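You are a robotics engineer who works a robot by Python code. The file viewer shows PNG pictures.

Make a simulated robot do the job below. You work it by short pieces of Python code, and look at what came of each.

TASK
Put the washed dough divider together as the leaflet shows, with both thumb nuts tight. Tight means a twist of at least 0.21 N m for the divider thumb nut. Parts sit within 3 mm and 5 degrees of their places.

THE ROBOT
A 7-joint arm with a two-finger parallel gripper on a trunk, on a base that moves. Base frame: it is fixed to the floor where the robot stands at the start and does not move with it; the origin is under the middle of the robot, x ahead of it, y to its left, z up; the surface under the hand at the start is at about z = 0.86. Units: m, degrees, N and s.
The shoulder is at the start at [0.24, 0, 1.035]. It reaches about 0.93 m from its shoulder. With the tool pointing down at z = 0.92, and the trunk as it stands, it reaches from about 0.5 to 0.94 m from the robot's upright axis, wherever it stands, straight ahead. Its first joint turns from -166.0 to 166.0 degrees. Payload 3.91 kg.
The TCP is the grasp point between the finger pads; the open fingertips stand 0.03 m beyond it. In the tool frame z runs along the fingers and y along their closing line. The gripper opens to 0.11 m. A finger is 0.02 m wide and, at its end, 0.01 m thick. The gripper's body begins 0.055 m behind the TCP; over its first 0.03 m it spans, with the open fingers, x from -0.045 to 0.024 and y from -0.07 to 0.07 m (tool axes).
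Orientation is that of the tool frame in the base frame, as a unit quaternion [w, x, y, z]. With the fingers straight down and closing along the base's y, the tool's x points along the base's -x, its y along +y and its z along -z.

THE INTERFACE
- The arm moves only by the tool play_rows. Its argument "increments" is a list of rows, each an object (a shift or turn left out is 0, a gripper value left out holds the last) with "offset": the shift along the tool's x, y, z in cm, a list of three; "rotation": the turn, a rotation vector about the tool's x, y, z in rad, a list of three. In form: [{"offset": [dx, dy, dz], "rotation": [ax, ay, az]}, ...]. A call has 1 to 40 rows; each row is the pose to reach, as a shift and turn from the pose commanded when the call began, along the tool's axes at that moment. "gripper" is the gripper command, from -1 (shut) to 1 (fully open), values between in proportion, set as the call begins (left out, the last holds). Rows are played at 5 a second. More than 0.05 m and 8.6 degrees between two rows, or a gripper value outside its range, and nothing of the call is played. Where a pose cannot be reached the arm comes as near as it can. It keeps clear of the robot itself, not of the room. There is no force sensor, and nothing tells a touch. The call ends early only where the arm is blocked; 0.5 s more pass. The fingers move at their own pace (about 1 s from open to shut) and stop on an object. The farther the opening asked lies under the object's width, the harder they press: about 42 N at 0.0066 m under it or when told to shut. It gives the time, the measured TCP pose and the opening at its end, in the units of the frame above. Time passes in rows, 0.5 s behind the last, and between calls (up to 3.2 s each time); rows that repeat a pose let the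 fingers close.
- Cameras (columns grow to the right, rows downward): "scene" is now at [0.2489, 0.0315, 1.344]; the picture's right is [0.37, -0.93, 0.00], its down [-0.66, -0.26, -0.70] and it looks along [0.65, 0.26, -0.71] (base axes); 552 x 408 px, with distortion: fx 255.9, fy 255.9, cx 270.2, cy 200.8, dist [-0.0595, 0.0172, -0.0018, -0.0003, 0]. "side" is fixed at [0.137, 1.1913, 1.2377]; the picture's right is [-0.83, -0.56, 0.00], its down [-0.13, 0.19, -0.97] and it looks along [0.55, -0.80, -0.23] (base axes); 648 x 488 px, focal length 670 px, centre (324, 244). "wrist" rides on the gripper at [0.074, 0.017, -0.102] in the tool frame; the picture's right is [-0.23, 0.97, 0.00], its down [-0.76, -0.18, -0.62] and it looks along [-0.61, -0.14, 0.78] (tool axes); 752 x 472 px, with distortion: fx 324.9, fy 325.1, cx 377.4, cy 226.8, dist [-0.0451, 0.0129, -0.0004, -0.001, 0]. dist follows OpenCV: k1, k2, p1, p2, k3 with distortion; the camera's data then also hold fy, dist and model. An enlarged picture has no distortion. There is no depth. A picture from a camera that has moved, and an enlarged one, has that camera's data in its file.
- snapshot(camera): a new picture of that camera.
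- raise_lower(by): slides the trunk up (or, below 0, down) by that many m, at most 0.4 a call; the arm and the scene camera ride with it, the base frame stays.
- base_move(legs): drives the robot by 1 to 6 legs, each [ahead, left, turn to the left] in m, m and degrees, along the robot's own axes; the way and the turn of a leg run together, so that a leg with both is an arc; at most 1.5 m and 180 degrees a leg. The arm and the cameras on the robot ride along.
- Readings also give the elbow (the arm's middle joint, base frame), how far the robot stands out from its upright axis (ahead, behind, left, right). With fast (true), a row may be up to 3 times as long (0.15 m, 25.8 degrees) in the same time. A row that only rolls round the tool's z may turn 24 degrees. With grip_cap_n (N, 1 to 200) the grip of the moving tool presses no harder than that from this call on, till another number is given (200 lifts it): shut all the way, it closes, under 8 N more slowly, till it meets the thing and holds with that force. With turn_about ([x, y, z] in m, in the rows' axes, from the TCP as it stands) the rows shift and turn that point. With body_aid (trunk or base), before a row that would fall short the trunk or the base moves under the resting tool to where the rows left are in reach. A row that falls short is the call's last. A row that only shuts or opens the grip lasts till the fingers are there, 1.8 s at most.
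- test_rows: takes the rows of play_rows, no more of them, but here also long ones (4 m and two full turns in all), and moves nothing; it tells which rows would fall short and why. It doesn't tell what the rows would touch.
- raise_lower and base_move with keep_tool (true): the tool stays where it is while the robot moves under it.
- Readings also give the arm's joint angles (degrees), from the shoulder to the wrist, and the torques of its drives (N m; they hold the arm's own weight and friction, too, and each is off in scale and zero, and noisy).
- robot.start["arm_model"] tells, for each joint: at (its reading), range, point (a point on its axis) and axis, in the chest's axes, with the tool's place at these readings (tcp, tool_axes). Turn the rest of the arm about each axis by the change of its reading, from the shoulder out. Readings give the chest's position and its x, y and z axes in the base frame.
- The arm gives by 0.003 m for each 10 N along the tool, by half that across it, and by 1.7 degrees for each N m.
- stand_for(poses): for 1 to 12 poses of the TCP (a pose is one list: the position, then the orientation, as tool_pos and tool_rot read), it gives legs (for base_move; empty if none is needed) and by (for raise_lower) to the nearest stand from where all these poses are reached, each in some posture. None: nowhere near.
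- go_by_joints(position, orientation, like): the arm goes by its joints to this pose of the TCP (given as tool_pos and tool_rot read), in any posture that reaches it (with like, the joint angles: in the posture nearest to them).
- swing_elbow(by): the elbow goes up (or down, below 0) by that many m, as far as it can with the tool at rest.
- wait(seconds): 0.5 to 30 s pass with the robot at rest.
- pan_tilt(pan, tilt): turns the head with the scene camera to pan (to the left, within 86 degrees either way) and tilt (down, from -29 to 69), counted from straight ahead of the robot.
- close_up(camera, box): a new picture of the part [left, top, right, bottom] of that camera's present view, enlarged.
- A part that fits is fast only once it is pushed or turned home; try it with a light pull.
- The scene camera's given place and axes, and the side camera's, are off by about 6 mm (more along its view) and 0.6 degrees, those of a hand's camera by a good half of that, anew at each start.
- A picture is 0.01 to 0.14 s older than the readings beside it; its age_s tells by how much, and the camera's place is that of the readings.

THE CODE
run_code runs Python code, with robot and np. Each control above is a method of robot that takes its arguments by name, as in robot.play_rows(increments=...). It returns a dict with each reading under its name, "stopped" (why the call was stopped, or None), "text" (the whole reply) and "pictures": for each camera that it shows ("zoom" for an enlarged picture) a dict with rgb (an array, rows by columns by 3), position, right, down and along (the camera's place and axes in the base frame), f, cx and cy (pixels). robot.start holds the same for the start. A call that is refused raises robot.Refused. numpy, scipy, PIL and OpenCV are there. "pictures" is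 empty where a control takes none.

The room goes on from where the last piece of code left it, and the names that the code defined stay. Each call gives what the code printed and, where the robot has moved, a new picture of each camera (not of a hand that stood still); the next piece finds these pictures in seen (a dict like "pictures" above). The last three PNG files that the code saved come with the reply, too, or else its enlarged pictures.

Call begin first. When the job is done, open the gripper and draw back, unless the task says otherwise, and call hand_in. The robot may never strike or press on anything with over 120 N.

Request:
begin()

```text
The code runs in /workdir/runs/start0.
time_s: 0.0
tool_pos: [0.5253, 0.1805, 1.1763]
tool_rot: [-0.001, 0.001, 1.0, 0.0]
width: 0.1103
joint angles: [30.3, 115.0, -50.4, 107.3, -50.5, 115.2, -84.7]
joint torques: [-0.99, 10.07, 6.86, -2.68, -0.21, 0.08, -0.08]
elbow: [0.5272, -0.136, 1.2084]
trunk travel left (down, up): [-0.55, 0.132]
robot x, y, heading: [-0.0004, 0.0002, -0.2]
stands out: [0.606, 0.34, 0.34, 0.34]
chest position: [0.1398, -0.0004, 1.0352]
chest axes: [[1.0, 0.0, 0.0], [0.0, 1.0, 0.0], [0.0, 0.0, 1.0]]
head pan, tilt: [21.7, 45.6]
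at 0 s; pictures: scene, wrist, side
```

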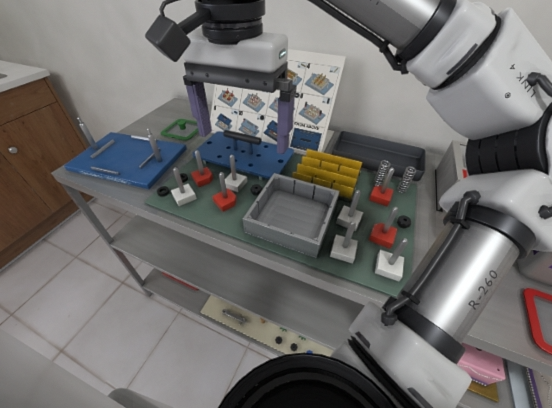

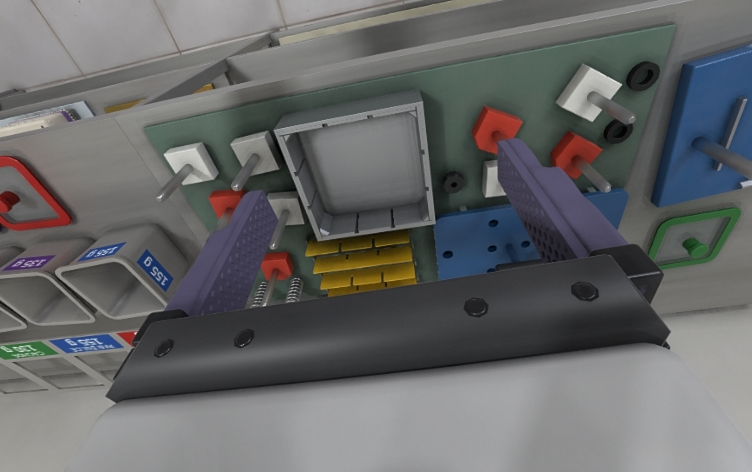

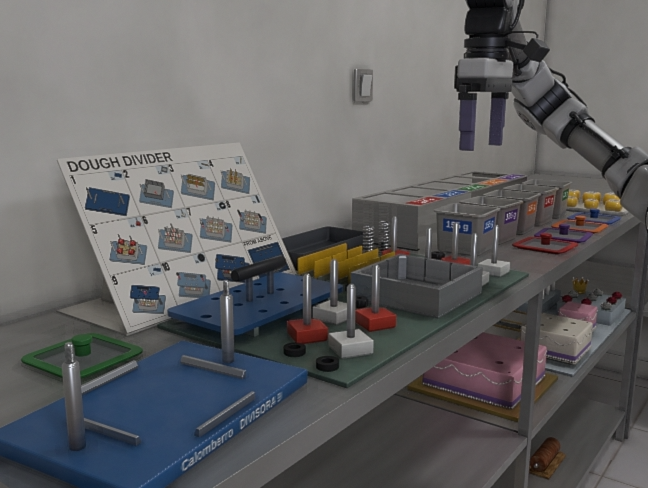

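```python
r=robot.close_up(camera="side", box=[50,135,300,335])
print(r['text'])
print(robot.start.keys())
print(robot.start['arm_model'])
for k,v in robot.start['pictures'].items():
    print(k,{a:b for a,b in v.items() if a!='rgb'})
r=robot.close_up(camera="scene", box=[200,40,360,160])
```

```text
2.44 times; it has an f, cx and cy of its own
dict_keys(['stopped', 'text', 'time_s', 'tool_pos', 'tool_rot', 'width', 'joint angles', 'joint torques', 'elbow', 'trunk travel left (down, up)', 'robot x, y, heading', 'stands out', 'chest position', 'chest axes', 'head pan, tilt', 'pictures', 'arm_model'])
{'at': [30.28, 115.04, -50.44, 107.27, -50.53, 115.16, -84.71], 'range': [[-164.0, 164.0], [-66.0, 124.0], [-147.0, 147.0], [2.0, 147.0], [-164.0, 164.0], [-115.0, 115.0], [-172.0, 172.0]], 'point': [[0.1, 0.0, 0.1], [0.1, 0.0, 0.0], [0.1845, -0.0493, 0.0457], [0.3872, -0.1362, 0.1727], [0.4056, -0.0394, 0.242], [0.3852, 0.1812, 0.3462], [0.3852, 0.1813, 0.2762]], 'axis': [[0.0, 0.0, -1.0], [-0.5042, -0.8636, 0.0], [0.7824, -0.4568, 0.4232], [-0.6029, -0.3855, 0.6985], [-0.0834, 0.9012, 0.4254], [-0.9958, -0.092, -0.0002], [0.0002, 0.0003, -1.0]], 'slides': [False, False, False, False, False, False, False], 'tcp': [0.3852, 0.1813, 0.1412], 'tool_axes': [[-1.0, 0.0002, -0.0002], [0.0002, 1.0, 0.0003], [0.0002, 0.0003, -1.0]]}
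scene {'position': array([0.2489, 0.0315, 1.344 ]), 'right': array([ 0.3705, -0.9288,  0.    ]), 'down': array([-0.664 , -0.2648, -0.6993]), 'along': array([ 0.6495,  0.2591, -0.7149]), 'f': 255.9, 'cx': 270.2, 'cy': 200.8, 'fy': 255.9, 'dist': array([-0.0595,  0.0172, -0.0018, -0.0003,  0.    ]), 'model': 'radial', 'age_s': 0.026}
wrist {'position': array([0.451 , 0.1992, 1.2767]), 'right': array([0.2275, 0.9738, 0.0022]), 'down': array([ 0.7611, -0.1791,  0.6235]), 'along': array([ 0.6075, -0.1401, -0.7818]), 'f': 324.9, 'cx': 377.4, 'cy': 226.8, 'fy': 325.1, 'dist': array([-0.0451,  0.0129, -0.0004, -0.001 ,  0.    ]), 'model': 'radial', 'age_s': 0.022}
side {'position': array([0.137 , 1.1913, 1.2377]), 'right': array([-0.8253, -0.5647,  0.    ]), 'down': array([-0.1297,  0.1895, -0.9733]), 'along': array([ 0.5496, -0.8032, -0.2296]), 'f': 670.4, 'cx': 324.0, 'cy': 244.0, 'age_s': 0.037}
at 0 s; pictures: 002_zoom.png, 003_zoom.png
```

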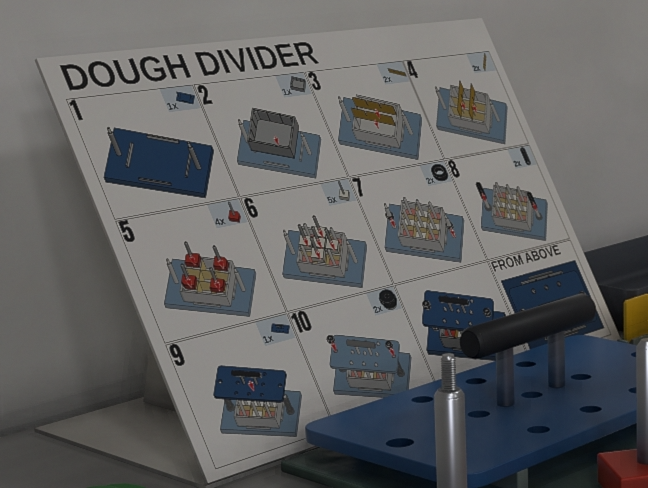

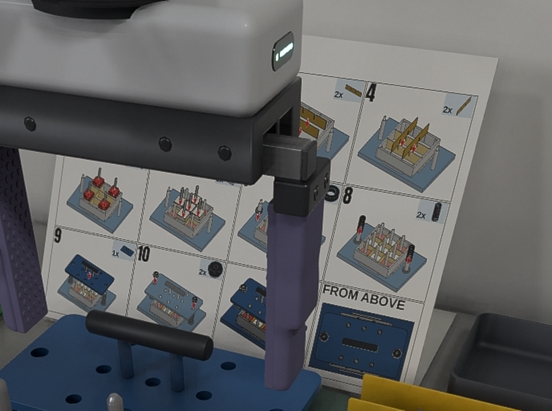

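```python
from PIL import Image
import cv2
def save(rgb,name,scale=1):
    im=Image.fromarray(rgb)
    if scale!=1: im=im.resize((int(im.width*scale),int(im.height*scale)),Image.LANCZOS)
    im.save(name)
def zoom(cam,box,name=None,scale=1):
    r=robot.close_up(camera=cam,box=[int(b) for b in box])
    p=r['pictures']['zoom']
    if name: save(p['rgb'],name,scale)
    return p
p=zoom('side',[70,155,180,240],'a.png',1.5)
p=zoom('side',[160,145,270,230],'b.png',1.5)
p=zoom('side',[95,200,205,285],'c.png',1.5)
```

```text
at 0 s; pictures: a.png, b.png, c.png
```

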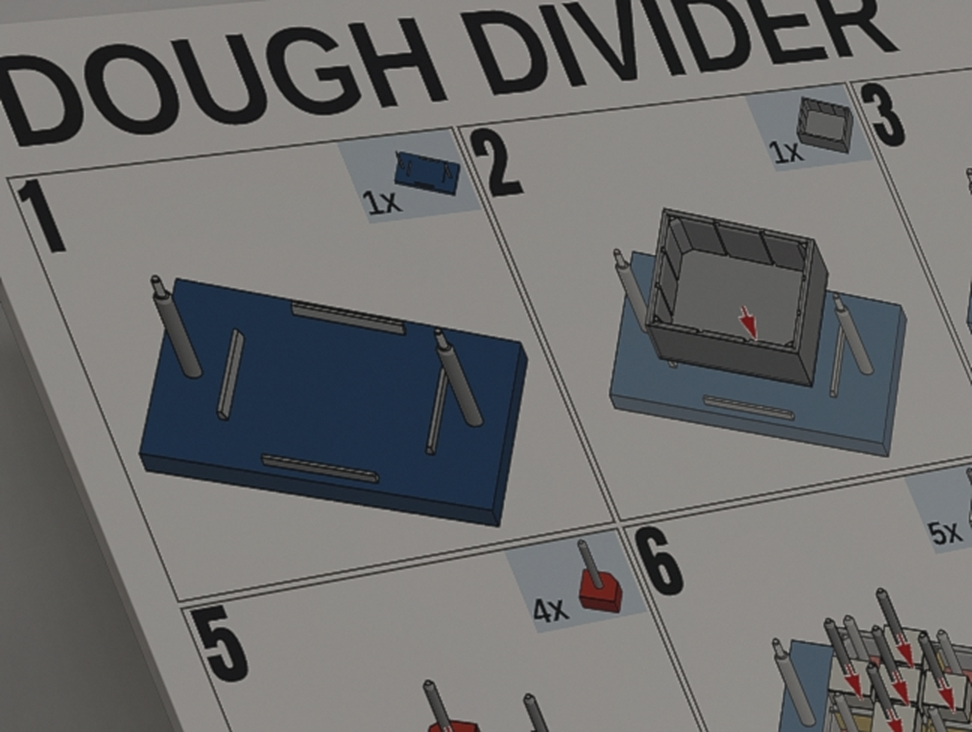

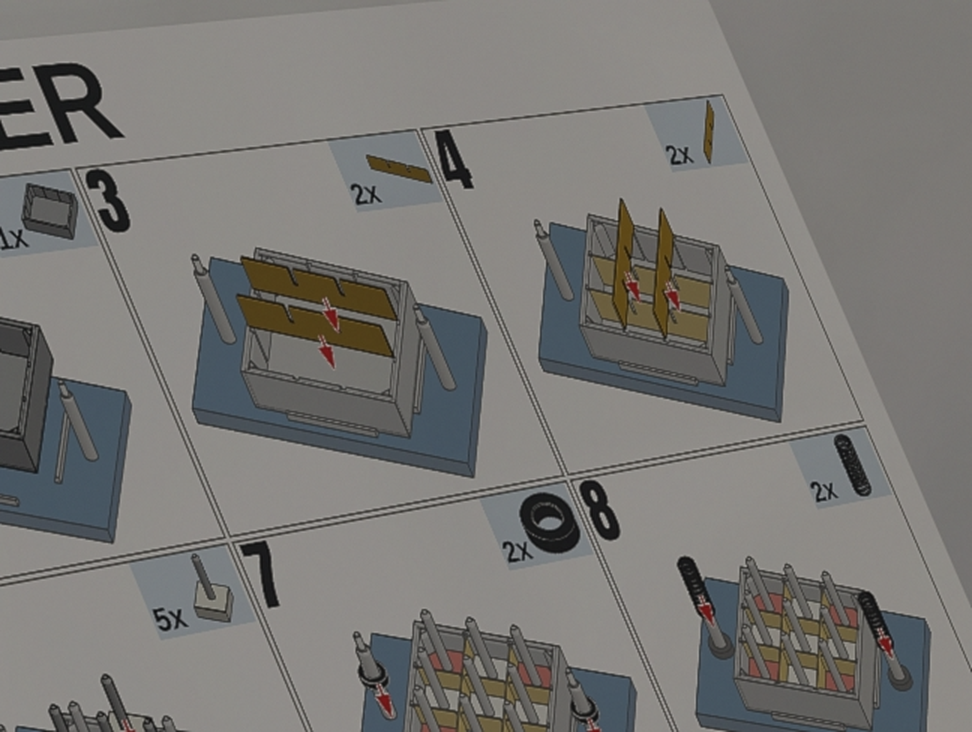

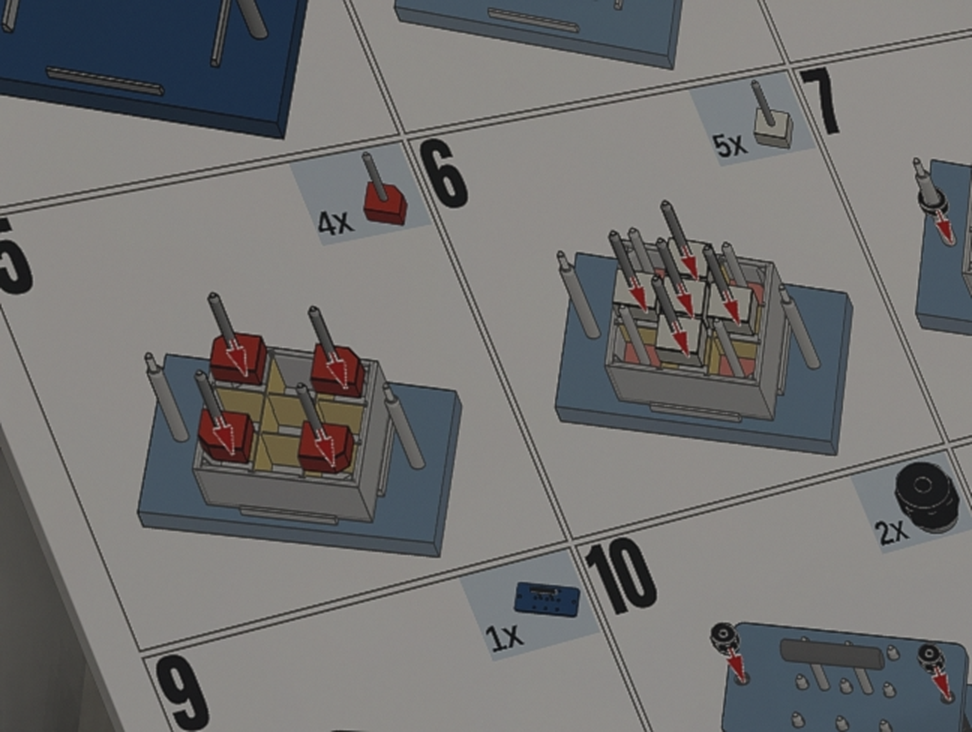

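```python
p=zoom('side',[185,195,295,280],'a.png',1.5)
p=zoom('side',[110,245,230,335],'b.png',1.5)
p=zoom('wrist',[130,60,480,330],'c.png',1.5)
```

```text
at 0 s; pictures: a.png, b.png, c.png
```

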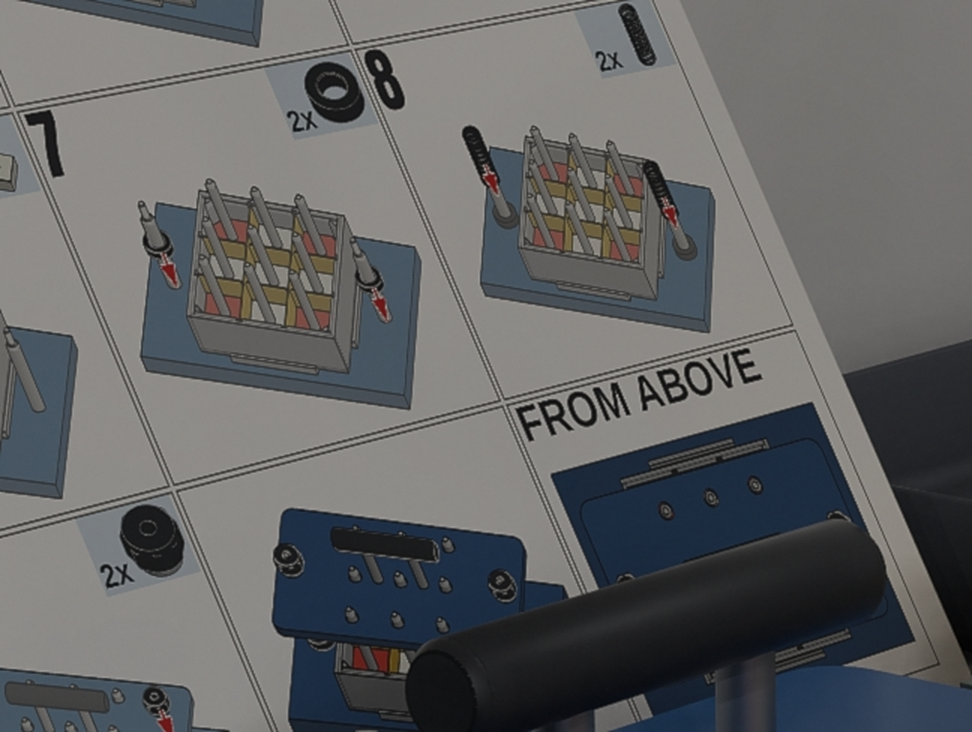

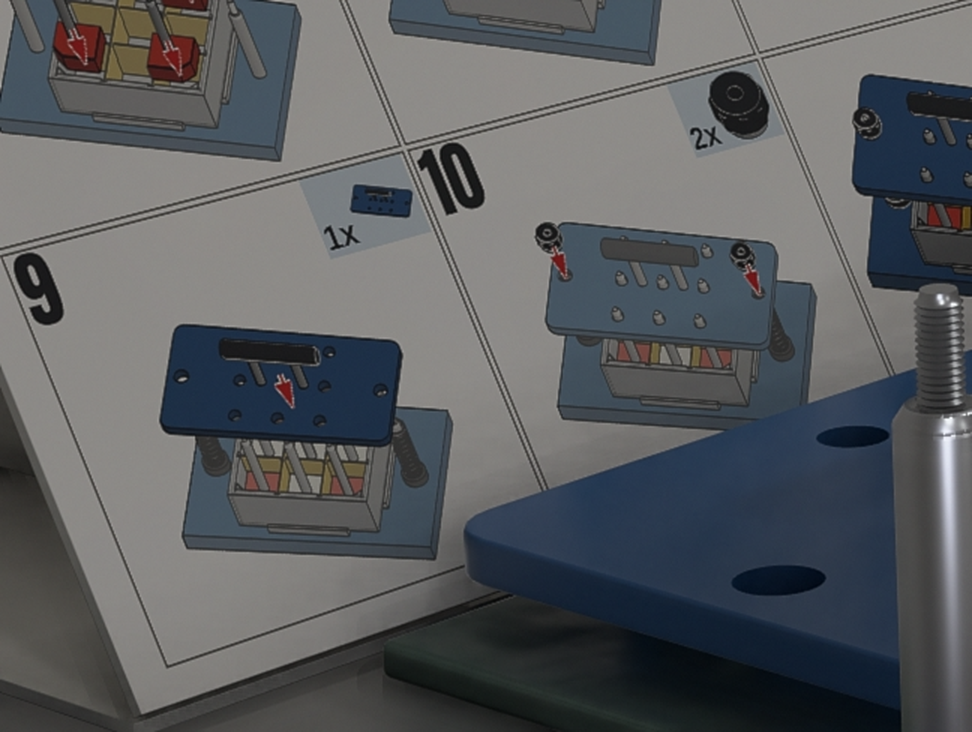

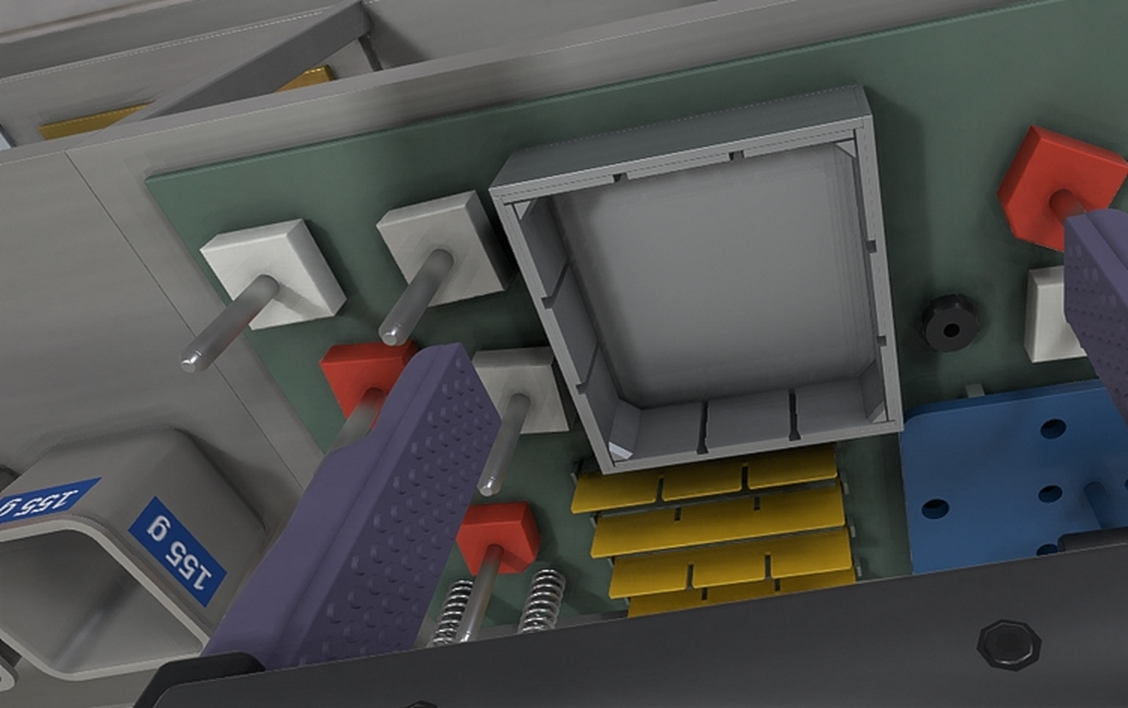

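```python
from scipy.spatial.transform import Rotation as Rot
from scipy.optimize import least_squares
import pickle, os
def q2R(q): return Rot.from_quat([q[1],q[2],q[3],q[0]]).as_matrix()
def R2q(R):
    q=Rot.from_matrix(R).as_quat(); return [q[3],q[0],q[1],q[2]]
def camR(p): return np.array([p['right'],p['down'],p['along']],float).T
def camK(p): return np.array([[p['f'],0,p['cx']],[0,p.get('fy',p['f']),p['cy']],[0,0,1.]])
def camD(p): return np.array(p['dist'],float) if p.get('dist') is not None else np.zeros(5)
def ray(p,uv):
    n=cv2.undistortPointsIter(np.array(uv,float).reshape(-1,1,2),camK(p),camD(p),None,None,(cv2.TERM_CRITERIA_COUNT|cv2.TERM_CRITERIA_EPS,50,1e-10)).reshape(-1,2)
    d=np.c_[n,np.ones(len(n))]@camR(p).T
    d/=np.linalg.norm(d,axis=1)[:,None]
    return d if np.ndim(uv)>1 else d[0]
def onz(p,uv,z):
    d=ray(p,uv); o=np.array(p['position'])
    t=(z-o[2])/d[...,2]
    return o+d*np.asarray(t)[...,None]
def proj(p,X):
    X=np.array(X,float); one=X.ndim==1
    Xc=(X.reshape(-1,3)-np.array(p['position']))@camR(p)
    uv,_=cv2.projectPoints(Xc,np.zeros(3),np.zeros(3),camK(p),camD(p))
    uv=uv.reshape(-1,2)
    return uv[0] if one else uv
def tri(obs):
    A=np.zeros((3,3));b=np.zeros(3)
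    for p,uv in obs:
        d=ray(p,uv);M=np.eye(3)-np.outer(d,d);A+=M;b+=M@np.array(p['position'])
    X=np.linalg.solve(A,b)
    return X,[np.round(proj(p,X)-uv,1) for p,uv in obs]
np.set_printoptions(precision=4,suppress=True,linewidth=160)
S=robot.start['pictures']
for n,uv in dict(base_c1=(64,167),base_c2=(148,186),base_c3=(186,145),base_c4=(111,133),mat1=(144,203),mat2=(398,298),mat3=(424,170),pan=(290,225),white=(390,266),leaf=(300,150)).items():
    print(n,onz(S['scene'],uv,0.87))
print(tri([(S['scene'],(148,128)),(S['side'],(226,282))]))
print(tri([(S['scene'],(78,117)),(S['side'],(68,342))]))
p=zoom('scene',[50,100,200,215],'a.png',2)
p=zoom('scene',[150,120,310,240],'b.png',2)
p=zoom('scene',[270,130,450,300],'c.png',2)
```

```text
base_c1 [0.578  0.8478 0.87  ]
base_c2 [0.6067 0.5402 0.87  ]
base_c3 [0.8166 0.5594 0.87  ]
base_c4 [0.7835 0.8627 0.87  ]
mat1 [0.55   0.5052 0.87  ]
mat2 [ 0.5274 -0.1217  0.87  ]
mat3 [ 0.9703 -0.1783  0.87  ]
pan [0.6223 0.1298 0.87  ]
white [ 0.5944 -0.1018  0.87  ]
leaf [0.9279 0.1989 0.87  ]
(array([0.7089, 0.5773, 0.9897]), [array([-0. , -0.8]), array([0.8, 1.4])])
(array([0.6861, 0.826 , 0.9917]), [array([-0.2, -1.4]), array([2.1, 3.8])])
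at 0 s; pictures: a.png, b.png, c.png
```

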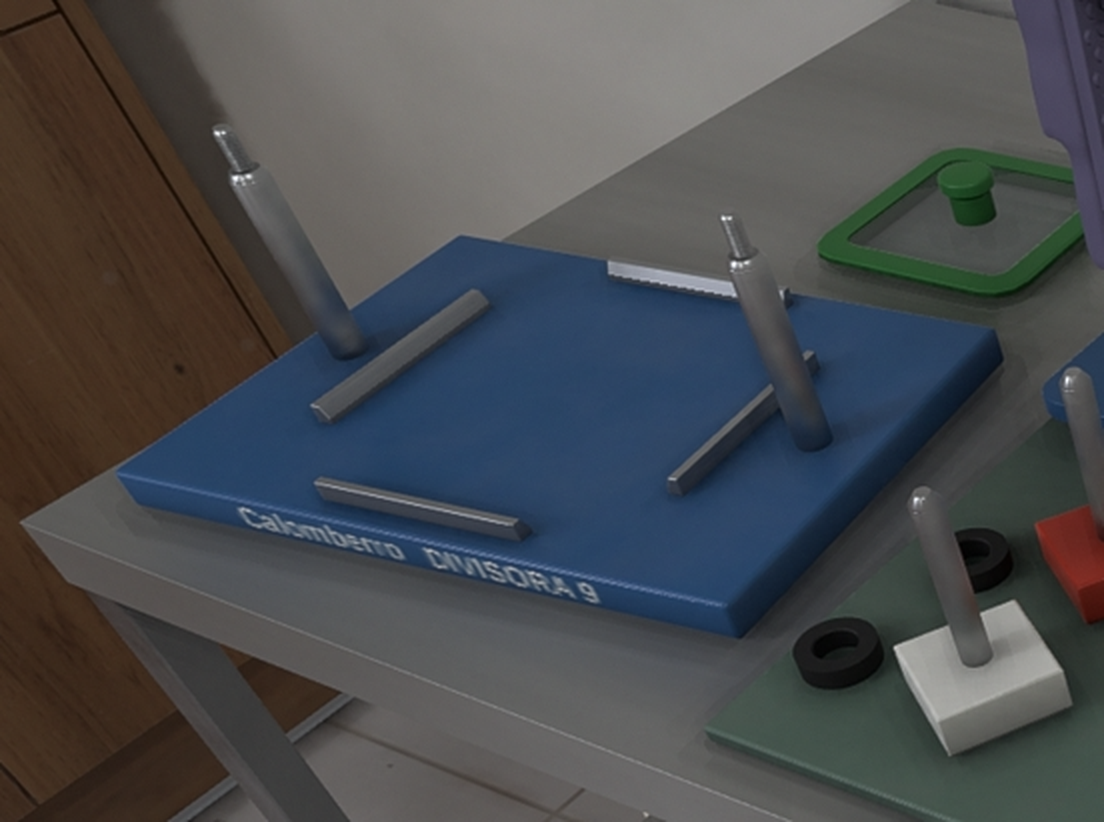

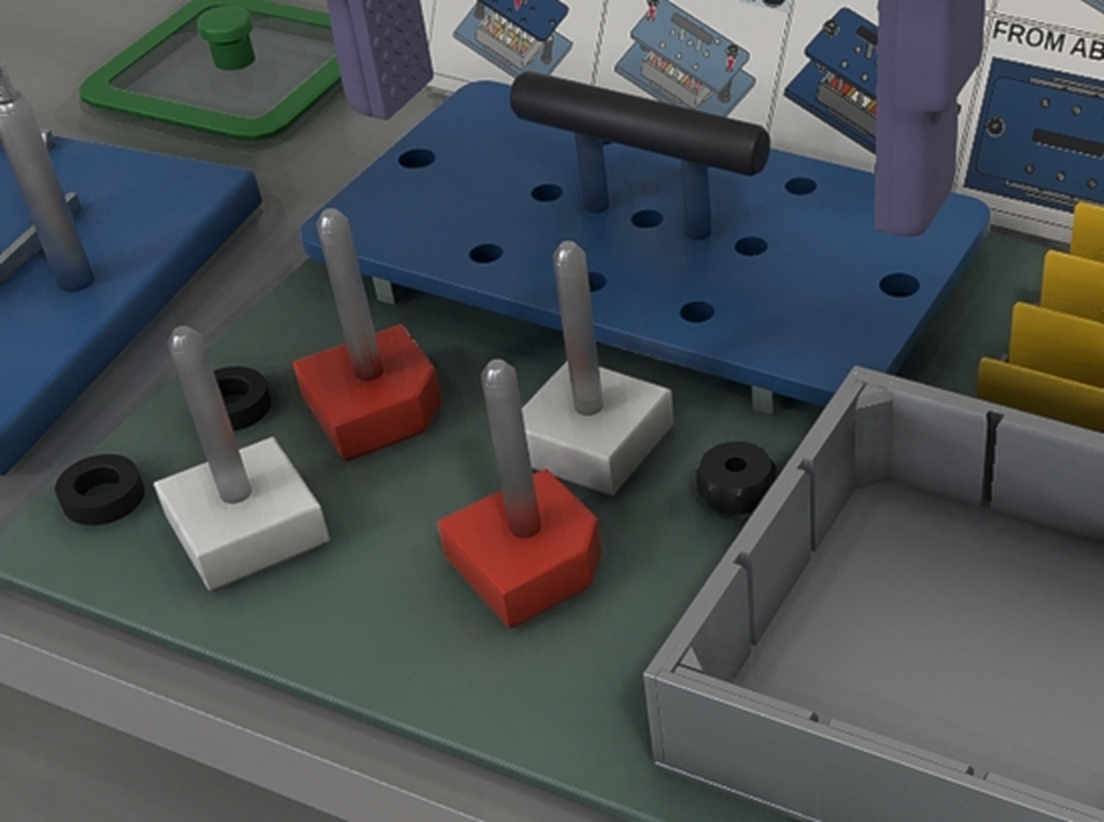

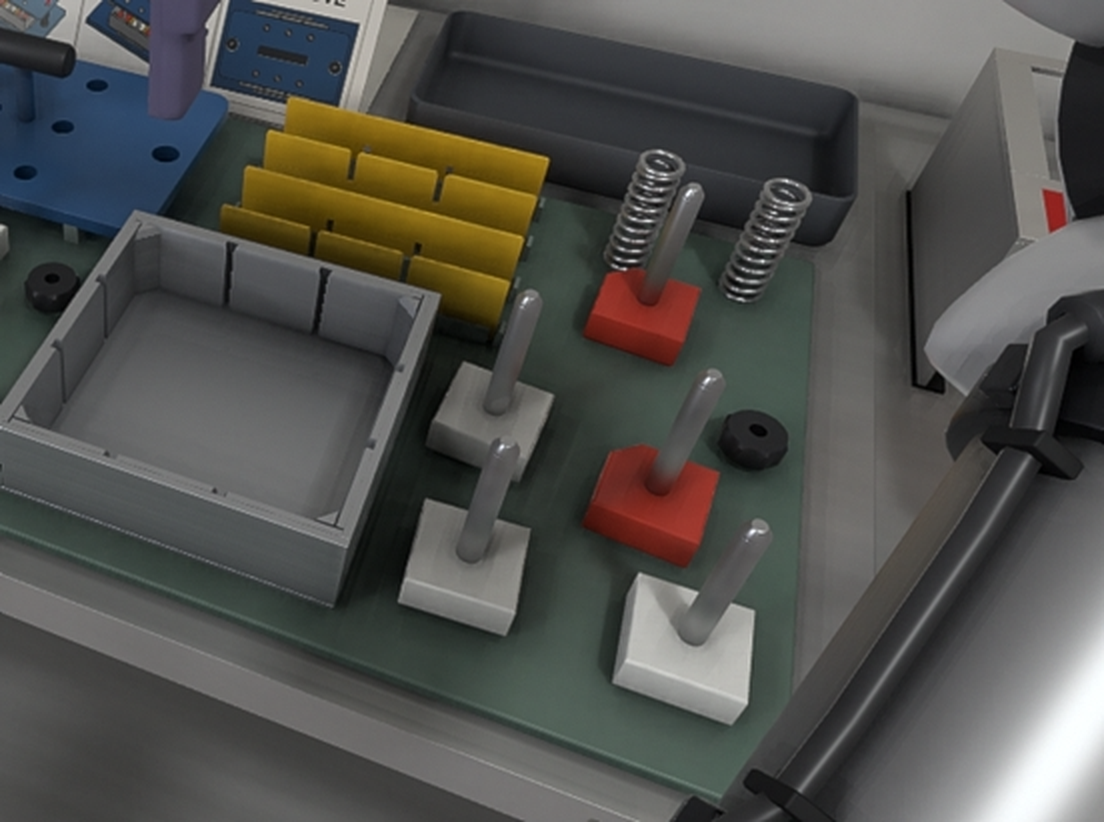

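```python
def z2s(u,v,box,W=1104): 
    s=(box[2]-box[0])/W
    return (box[0]+u*s, box[1]+v*s)
B=[150,120,310,240];C=[270,130,450,300];A=[50,100,200,215]
for n,(u,v,b,z) in dict(w1=(235,495,B,.885),r1=(368,372,B,.885),r2=(523,530,B,.885),w2=(587,407,B,.885),ring1=(100,480,B,.875),ring2=(235,388,B,.875),nut1=(736,465,B,.885),plate=(647,218,B,.89),
   w3=(497,405,C,.885),w4=(470,555,C,.885),w5=(692,637,C,.885),r3=(660,487,C,.885),r4=(650,297,C,.885),nut2=(757,430,C,.885),sp1=(622,260,C,.866),sp2=(742,292,C,.866),bl4=(415,128,C,.91),bl1=(365,243,C,.91)).items():
    print(n,onz(S['scene'],z2s(u,v,b),z))
def Rz(a): return Rot.from_euler('z',a,degrees=True).as_matrix()
def Rx(a): return Rot.from_euler('x',a,degrees=True).as_matrix()
def Ry(a): return Rot.from_euler('y',a,degrees=True).as_matrix()
R0=np.diag([-1.,1,-1])
def RD(yaw=0,tilt=0):
    # tilt>0: fingers swing toward tool +x (camera side), so that the camera looks more straight down
    return Rz(yaw)@R0@Ry(tilt)
poses=[[0.85,-0.13,0.93]+R2q(RD(0)),[0.69,0.83,0.93]+R2q(RD(0)),[0.69,0.83,1.1]+R2q(RD(0)),[0.58,0.45,0.9]+R2q(RD(0)),[0.58,0.45,1.1]+R2q(RD(0)),[0.87,0.1,0.93]+R2q(RD(90)),[0.85,-0.13,1.08]+R2q(RD(0))]
print(robot.stand_for(poses=[list(map(float,p)) for p in poses])['text'])
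```

```text
w1 [0.6131 0.4193 0.885 ]
r1 [0.6943 0.4114 0.885 ]
r2 [0.6371 0.3084 0.885 ]
w2 [0.7079 0.3182 0.885 ]
ring1 [0.6083 0.4826 0.875 ]
ring2 [0.6748 0.4656 0.875 ]
nut1 [0.6987 0.2495 0.885 ]
plate [0.8272 0.3494 0.89  ]
w3 [0.7587 0.0111 0.885 ]
w4 [0.6722 0.0073 0.885 ]
w5 [ 0.6629 -0.0765  0.885 ]
r3 [ 0.7359 -0.058   0.885 ]
r4 [ 0.855  -0.0426  0.885 ]
nut2 [ 0.7842 -0.0932  0.885 ]
sp1 [ 0.9033 -0.0302  0.866 ]
sp2 [ 0.9005 -0.0867  0.866 ]
bl4 [0.9083 0.0801 0.91  ]
bl1 [0.8121 0.0835 0.91  ]
legs: [[0.15, 0.15, 0.0], [0.0, 0.0, 30.0]]
by: 0.1
at 0 s; pictures: scene, wrist, side
```

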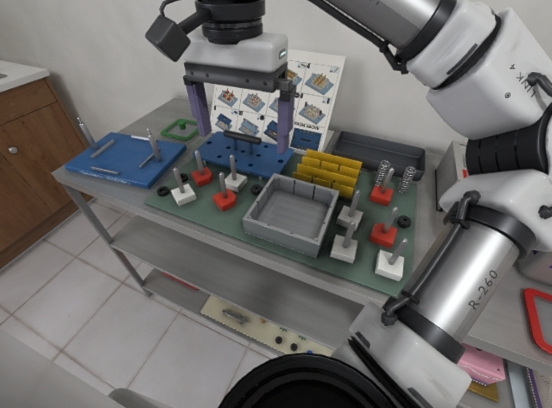

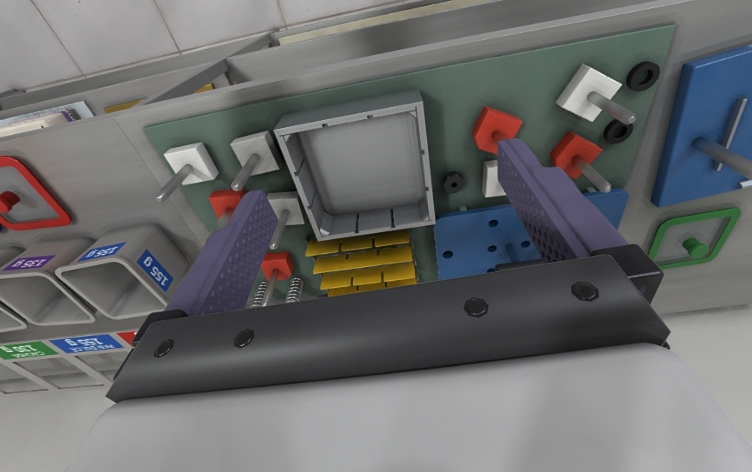

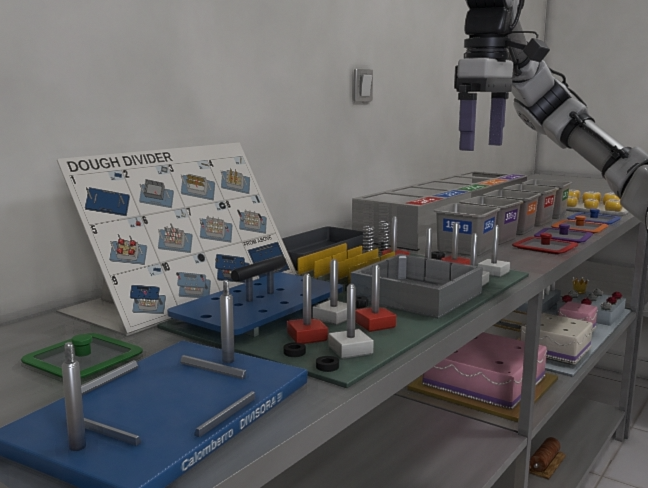

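```python
import time
print(onz(S['scene'],[(52,175),(200,233),(330,283)],0.86))
class St: pass
st=St(); st.log=[]
def upd(r,reset=False):
    st.r=r
    st.p=np.array(r['tool_pos'],float); st.R=q2R(r['tool_rot']); st.w=r['width']; st.q=np.array(r['joint angles']); st.tq=np.array(r['joint torques'])
    if reset: st.pc=st.p.copy(); st.Rc=st.R.copy()
    return r
def show(tag=''):
    e=(st.p-st.pc)*1000; a=Rot.from_matrix(st.R@st.Rc.T).as_rotvec(degrees=True)
    print(tag,'p',st.p,'err mm',np.round(e,1),'deg',np.round(a,2),'w',st.w,'q',st.q,'stop',st.r.get('stopped'))
r=upd(robot.raise_lower(by=0.08),True); print(r['text'])
r=upd(robot.base_move(legs=[[0.10,0.30,0]]),True); print(r['text'])
r=robot.pan_tilt(pan=15,tilt=50)
```

```text
[[0.5429 0.8651 0.86  ]
 [0.5279 0.3217 0.86  ]
 [0.5167 0.0077 0.86  ]]
time_s: 1.5
tool_pos: [0.525, 0.1816, 1.256]
tool_rot: [-0.001, 0.001, 1.0, 0.0]
width: 0.1103
joint angles: [30.3, 115.0, -50.5, 107.3, -50.6, 115.1, -84.8]
joint torques: [-1.38, 10.96, 7.13, -3.03, -0.04, 0.15, -0.15]
elbow: [0.5274, -0.1393, 1.286]
trunk travel left (down, up): [-0.63, 0.052]
robot x, y, heading: [-0.0004, 0.0002, -0.2]
stands out: [0.606, 0.34, 0.34, 0.34]
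chest position: [0.1404, 0.001, 1.115]
chest axes: [[1.0, 0.0, -0.0003], [0.0, 1.0, 0.0], [0.0003, 0.0, 1.0]]
head pan, tilt: [21.7, 45.6]
time_s: 4.5
tool_pos: [0.6231, 0.4827, 1.2559]
tool_rot: [0.0, -0.002, 1.0, 0.0]
width: 0.1103
joint angles: [30.3, 115.1, -50.5, 107.2, -50.5, 115.1, -84.8]
joint torques: [-0.84, 10.25, 7.09, -2.71, -0.21, -0.02, -0.04]
elbow: [0.6265, 0.1628, 1.2851]
trunk travel left (down, up): [-0.63, 0.053]
robot x, y, heading: [0.1013, 0.2998, 0.1]
stands out: [0.606, 0.34, 0.34, 0.34]
chest position: [0.238, 0.3005, 1.1148]
chest axes: [[1.0, 0.0035, 0.0001], [-0.0035, 1.0, 0.0004], [-0.0001, -0.0004, 1.0]]
head pan, tilt: [21.7, 45.6]
at 6 s; pictures: scene, wrist, side
```

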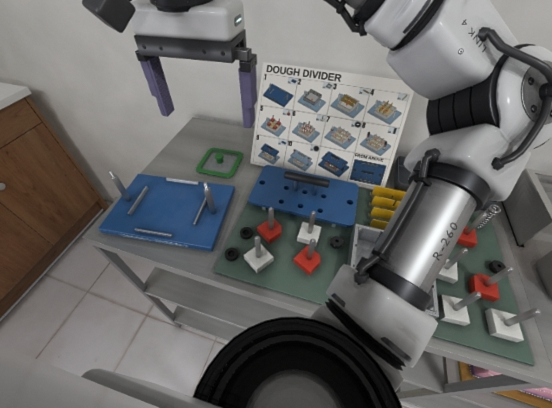

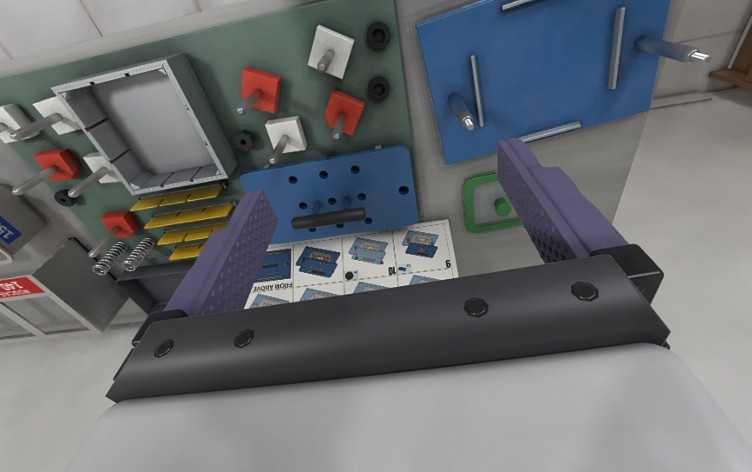

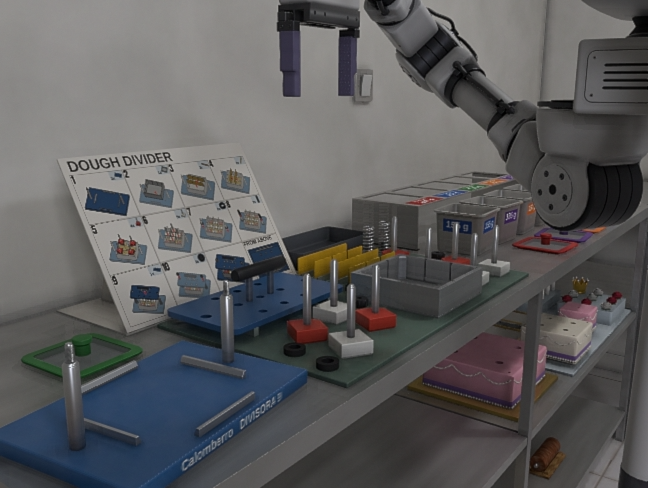

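```python
p=zoom('scene',[255,70,345,137],'a.png',2)
p=zoom('scene',[325,80,415,147],'b.png',2)
p=zoom('scene',[300,125,400,195],'c.png',2)
```

```text
at 6 s; pictures: a.png, b.png, c.png
```

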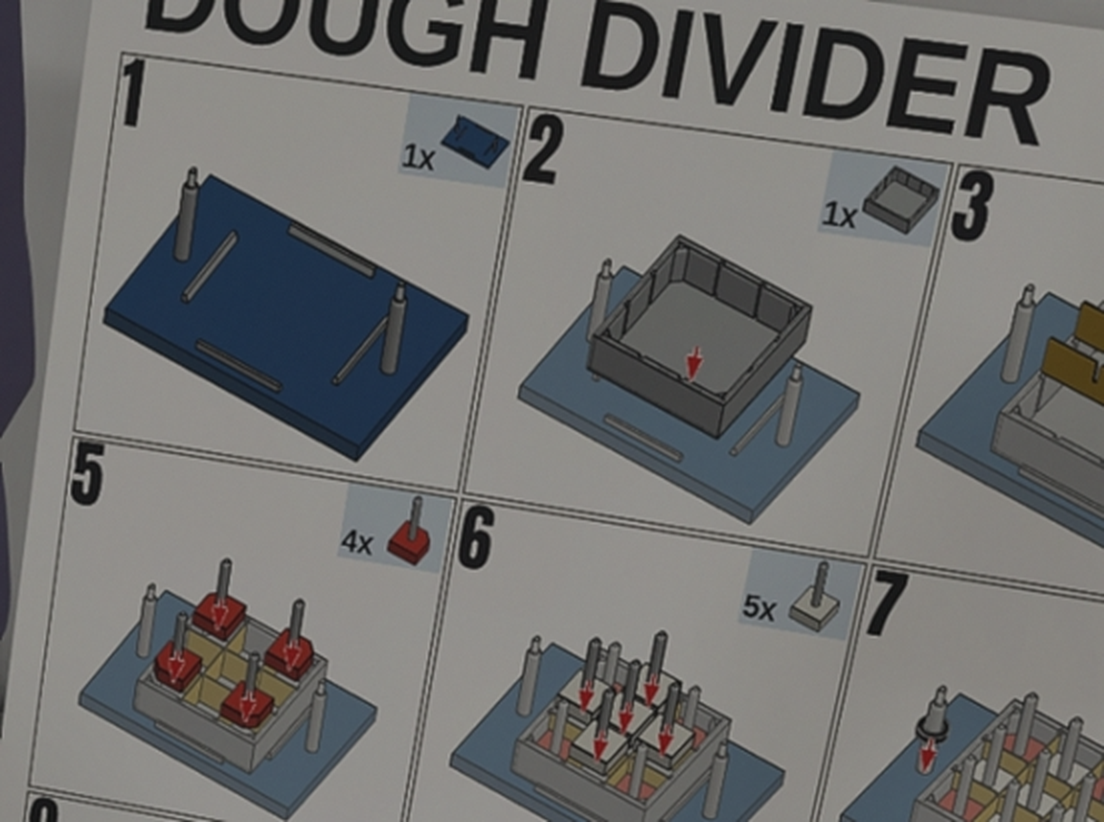

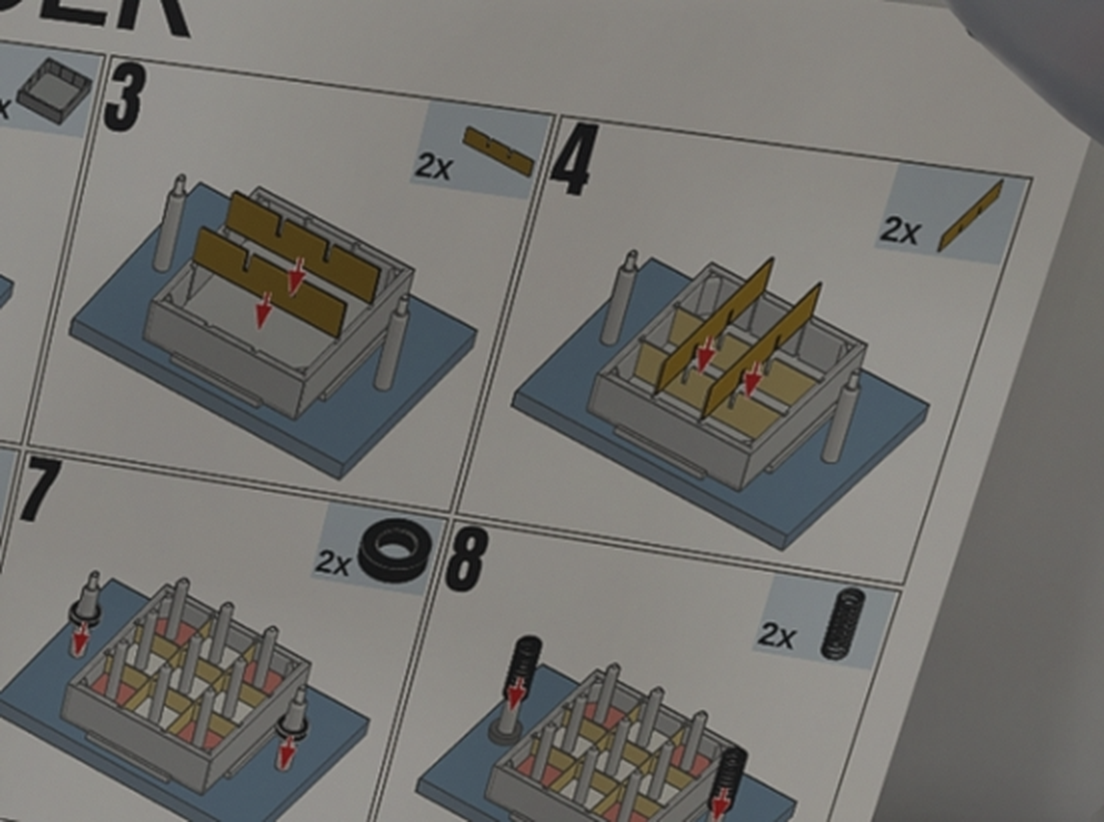

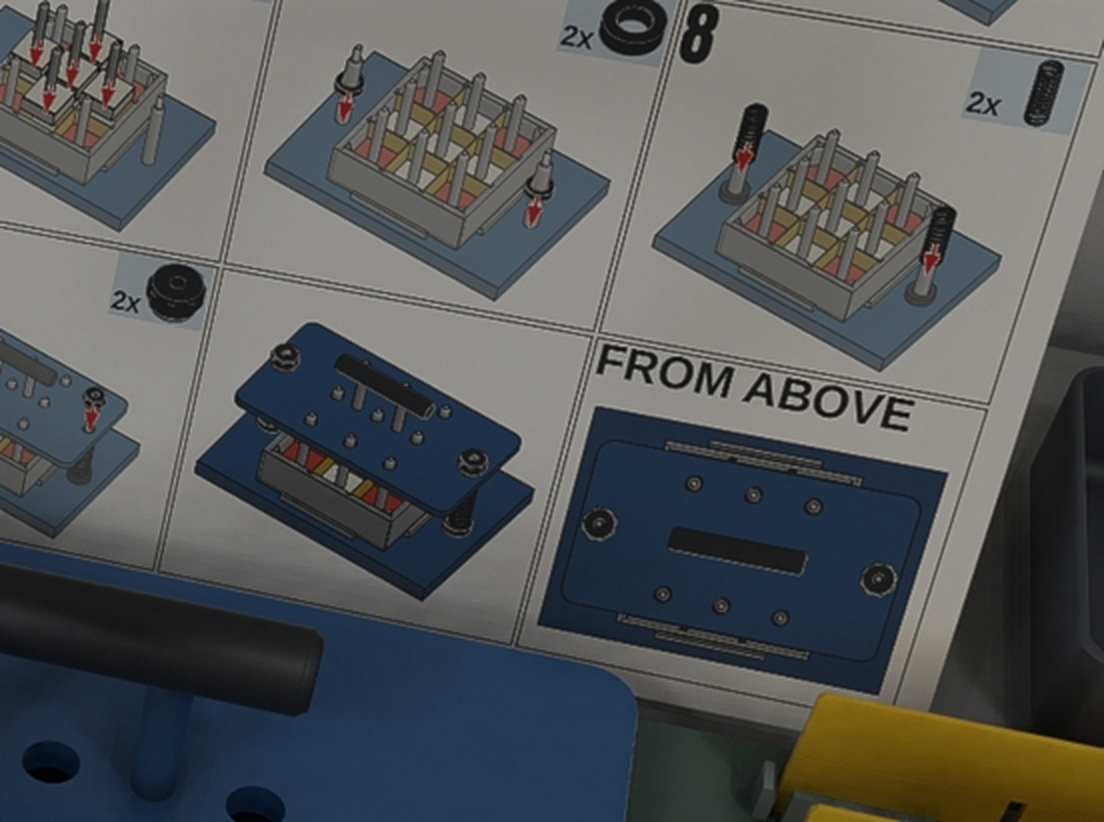

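```python
def rows_for(wps,vl=0.025,va=6.0,ease=True):
    # wps: list of (p,R); straight segments from the commanded pose
    P=[];p0,Rr0=st.pc,st.Rc
    for p,R in wps:
        p=np.array(p,float); rv=Rot.from_matrix(Rr0.T@R).as_rotvec()
        n=max(1,int(np.ceil(max(np.linalg.norm(p-p0)/vl,np.degrees(np.linalg.norm(rv))/va)-1e-9)))
        if ease and n>=2:
            w=np.array([0.3,0.7]+[1.0]*(n-1)+[0.7,0.3]); s=np.cumsum(w)/w.sum()
        else: s=np.arange(1,n+1)/n
        for t in s: P.append((p0+(p-p0)*t,Rr0@Rot.from_rotvec(rv*t).as_matrix()))
        p0,Rr0=p,R
    return P
def torows(P):
    return [dict(offset=[float(x) for x in st.Rc.T@(p-st.pc)*100],rotation=[float(x) for x in Rot.from_matrix(st.Rc.T@R).as_rotvec()]) for p,R in P]
class Stop(Exception): pass
def play(P,raise_=True,**kw):
    i=0
    while i<len(P):
        j=i
        while j<len(P) and j-i<40 and np.linalg.norm(Rot.from_matrix(st.Rc.T@P[j][1]).as_rotvec())<2.9: j+=1
        r=robot.play_rows(increments=torows(P[i:j]),**kw); upd(r)
        st.pc,st.Rc=P[j-1][0].copy(),P[j-1][1].copy()
        if r.get('stopped') or np.linalg.norm(st.p-st.pc)>0.02:
            print('STOP',r['text']); show(); upd(r,True)
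            if raise_: raise Stop(str(r.get('stopped')))
            return r
        i=j
    return r
def move(p=None,R=None,vl=0.025,va=6.0,hold=1,**kw):
    p=st.pc if p is None else np.array(p,float); R=st.Rc if R is None else R
    P=rows_for([(p,R)],vl,va); P+=[P[-1]]*hold
    return play(P,**kw)
def path(wps,vl=0.025,va=6.0,hold=1,**kw):
    P=rows_for(wps,vl,va); P+=[P[-1]]*hold
    return play(P,**kw)
def gval(w): return float(np.clip(w/0.11*2-1,-1,1))
def grip(w,n=3,**kw):
    return play([(st.pc,st.Rc)]*n,gripper=gval(w),**kw)
def test(wps):
    P=rows_for(wps,0.15,25,False)
    return robot.test_rows(increments=torows(P))['text']
print(st.r['tool_rot'],st.r['tool_pos'])
print(test([([0.80,0.35,1.15],RD(0,20))]))
r=move([0.80,0.35,1.15],RD(0,20)); print(r['text']); show(); print(r['pictures'].keys())
```

```text
[0.0, -0.002, 1.0, 0.0] [0.6231, 0.4827, 1.2559]
every row is in reach
time_s: 8.5
tool_pos: [0.8005, 0.3505, 1.1497]
tool_rot: [-0.173, 0.001, 0.985, 0.0]
width: 0.1103
joint angles: [40.6, 111.2, -78.4, 84.3, -53.2, 115.4, -126.1]
joint torques: [-1.24, 14.14, 8.45, -1.2, 0.01, 0.24, -0.13]
elbow: [0.6153, 0.1139, 1.2514]
joints allow a turn about the tool's z of: [300.0, -40.0]
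trunk travel left (down, up): [-0.63, 0.053]
robot x, y, heading: [0.1014, 0.3002, 0.1]
stands out: [0.832, 0.34, 0.34, 0.34]
chest position: [0.2386, 0.3005, 1.1137]
chest axes: [[1.0, 0.0036, 0.0001], [-0.0036, 1.0, 0.0], [-0.0001, 0.0, 1.0]]
head pan, tilt: [14.9, 50.0]
 p [0.8005 0.3505 1.1497] err mm [ 0.5  0.5 -0.3] deg [-0.02 -0.08 -0.11] w 0.1103 q [  40.6  111.2  -78.4   84.3  -53.2  115.4 -126.1] stop None
dict_keys([])
at 9 s; pictures: scene, wrist, side
```

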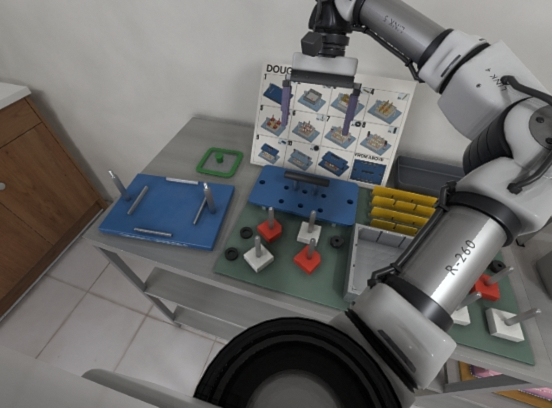

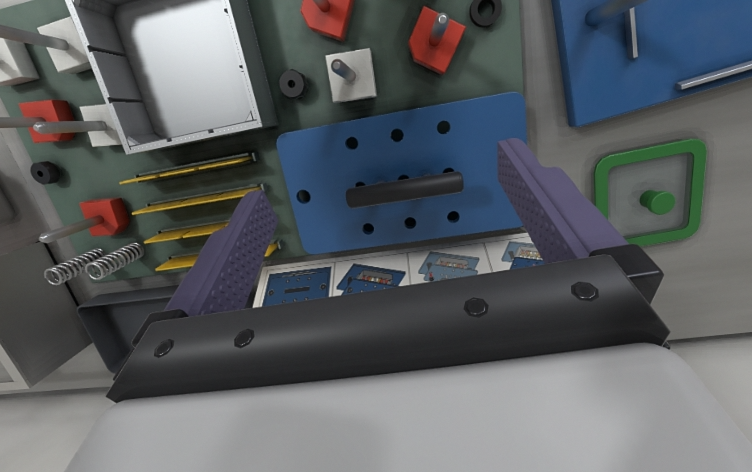

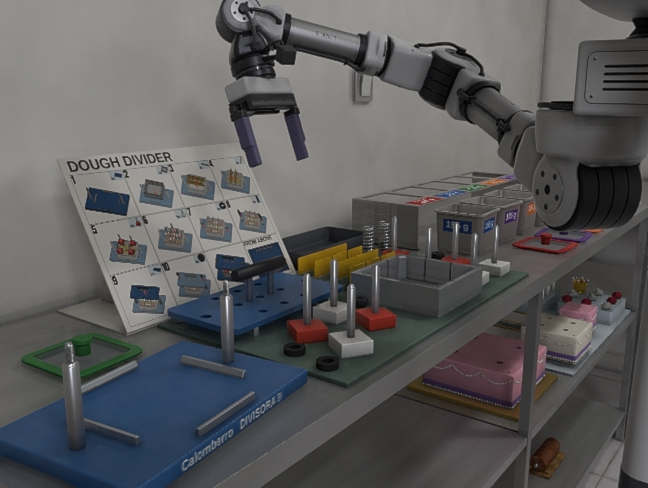

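```python
def snap(cam='wrist'):
    r=robot.snapshot(camera=cam); return r['pictures'][cam],r
p,r=snap(); print(r.keys()); print(r['text'])
def rel(p,pos,R): return R.T@(p['position']-pos), R.T@camR(p)
print(rel(p,st.p,st.R)); print(rel(S['wrist'],np.array(robot.start['tool_pos']),q2R(robot.start['tool_rot'])))
print(rel(p,st.pc,st.Rc))
z=zoom('wrist',[270,80,540,260]); print({a:b for a,b in z.items() if a!='rgb'}, z['rgb'].shape)
print({a:b for a,b in p.items() if a!='rgb'})
r=upd(robot.swing_elbow(by=0.1)); print(r['text']); show()
```

```text
dict_keys(['stopped', 'text', 'taken', 'pictures'])
taken
(array([ 0.0724,  0.0182, -0.1023]), array([[-0.2281, -0.7608, -0.6075],
       [ 0.9736, -0.179 , -0.1415],
       [-0.0011, -0.6237,  0.7816]]))
(array([ 0.0745,  0.0186, -0.1003]), array([[-0.2255, -0.7602, -0.6093],
       [ 0.9743, -0.1776, -0.1389],
       [-0.0027, -0.625 ,  0.7806]]))
(array([ 0.072 ,  0.0188, -0.1021]), array([[-0.2301, -0.7597, -0.6083],
       [ 0.9731, -0.1807, -0.1424],
       [-0.0018, -0.6247,  0.7809]]))
{'position': array([0.7673, 0.3688, 1.2706]), 'right': array([ 0.2168,  0.9731, -0.077 ]), 'down': array([ 0.9275, -0.1807,  0.3272]), 'along': array([ 0.3045, -0.1424, -0.9418]), 'f': 836.9, 'cx': 302.1, 'cy': 385.0, 'age_s': 0.027} (472, 752, 3)
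{'position': array([0.7673, 0.3688, 1.2706]), 'right': array([ 0.2168,  0.9731, -0.077 ]), 'down': array([ 0.9275, -0.1807,  0.3272]), 'along': array([ 0.3045, -0.1424, -0.9418]), 'f': 324.9, 'cx': 377.4, 'cy': 226.8, 'fy': 325.1, 'dist': array([-0.0451,  0.0129, -0.0004, -0.001 ,  0.    ]), 'model': 'radial', 'age_s': 0.027}
time_s: 9.4
tool_pos: [0.8007, 0.3513, 1.1487]
tool_rot: [-0.172, 0.001, 0.985, 0.0]
width: 0.1103
joint angles: [41.8, 123.6, -91.9, 84.4, -42.5, 105.9, -135.0]
joint torques: [-1.08, 13.43, 7.97, -3.77, 0.02, 0.31, -0.11]
elbow: [0.5851, 0.1277, 1.3147]
out of reach, approached as far as the arm can: row 1
trunk travel left (down, up): [-0.63, 0.053]
robot x, y, heading: [0.1014, 0.3002, 0.1]
stands out: [0.833, 0.34, 0.34, 0.34]
chest position: [0.2386, 0.3001, 1.114]
chest axes: [[1.0, 0.0036, 0.0003], [-0.0036, 1.0, -0.0002], [-0.0003, 0.0002, 1.0]]
head pan, tilt: [14.9, 50.0]
 p [0.8007 0.3513 1.1487] err mm [ 0.7  1.3 -1.3] deg [-0.02 -0.19 -0.11] w 0.1103 q [  41.8  123.6  -91.9   84.4  -42.5  105.9 -135. ] stop None
at 9 s; pictures: scene, wrist, side, 026_zoom.png
```

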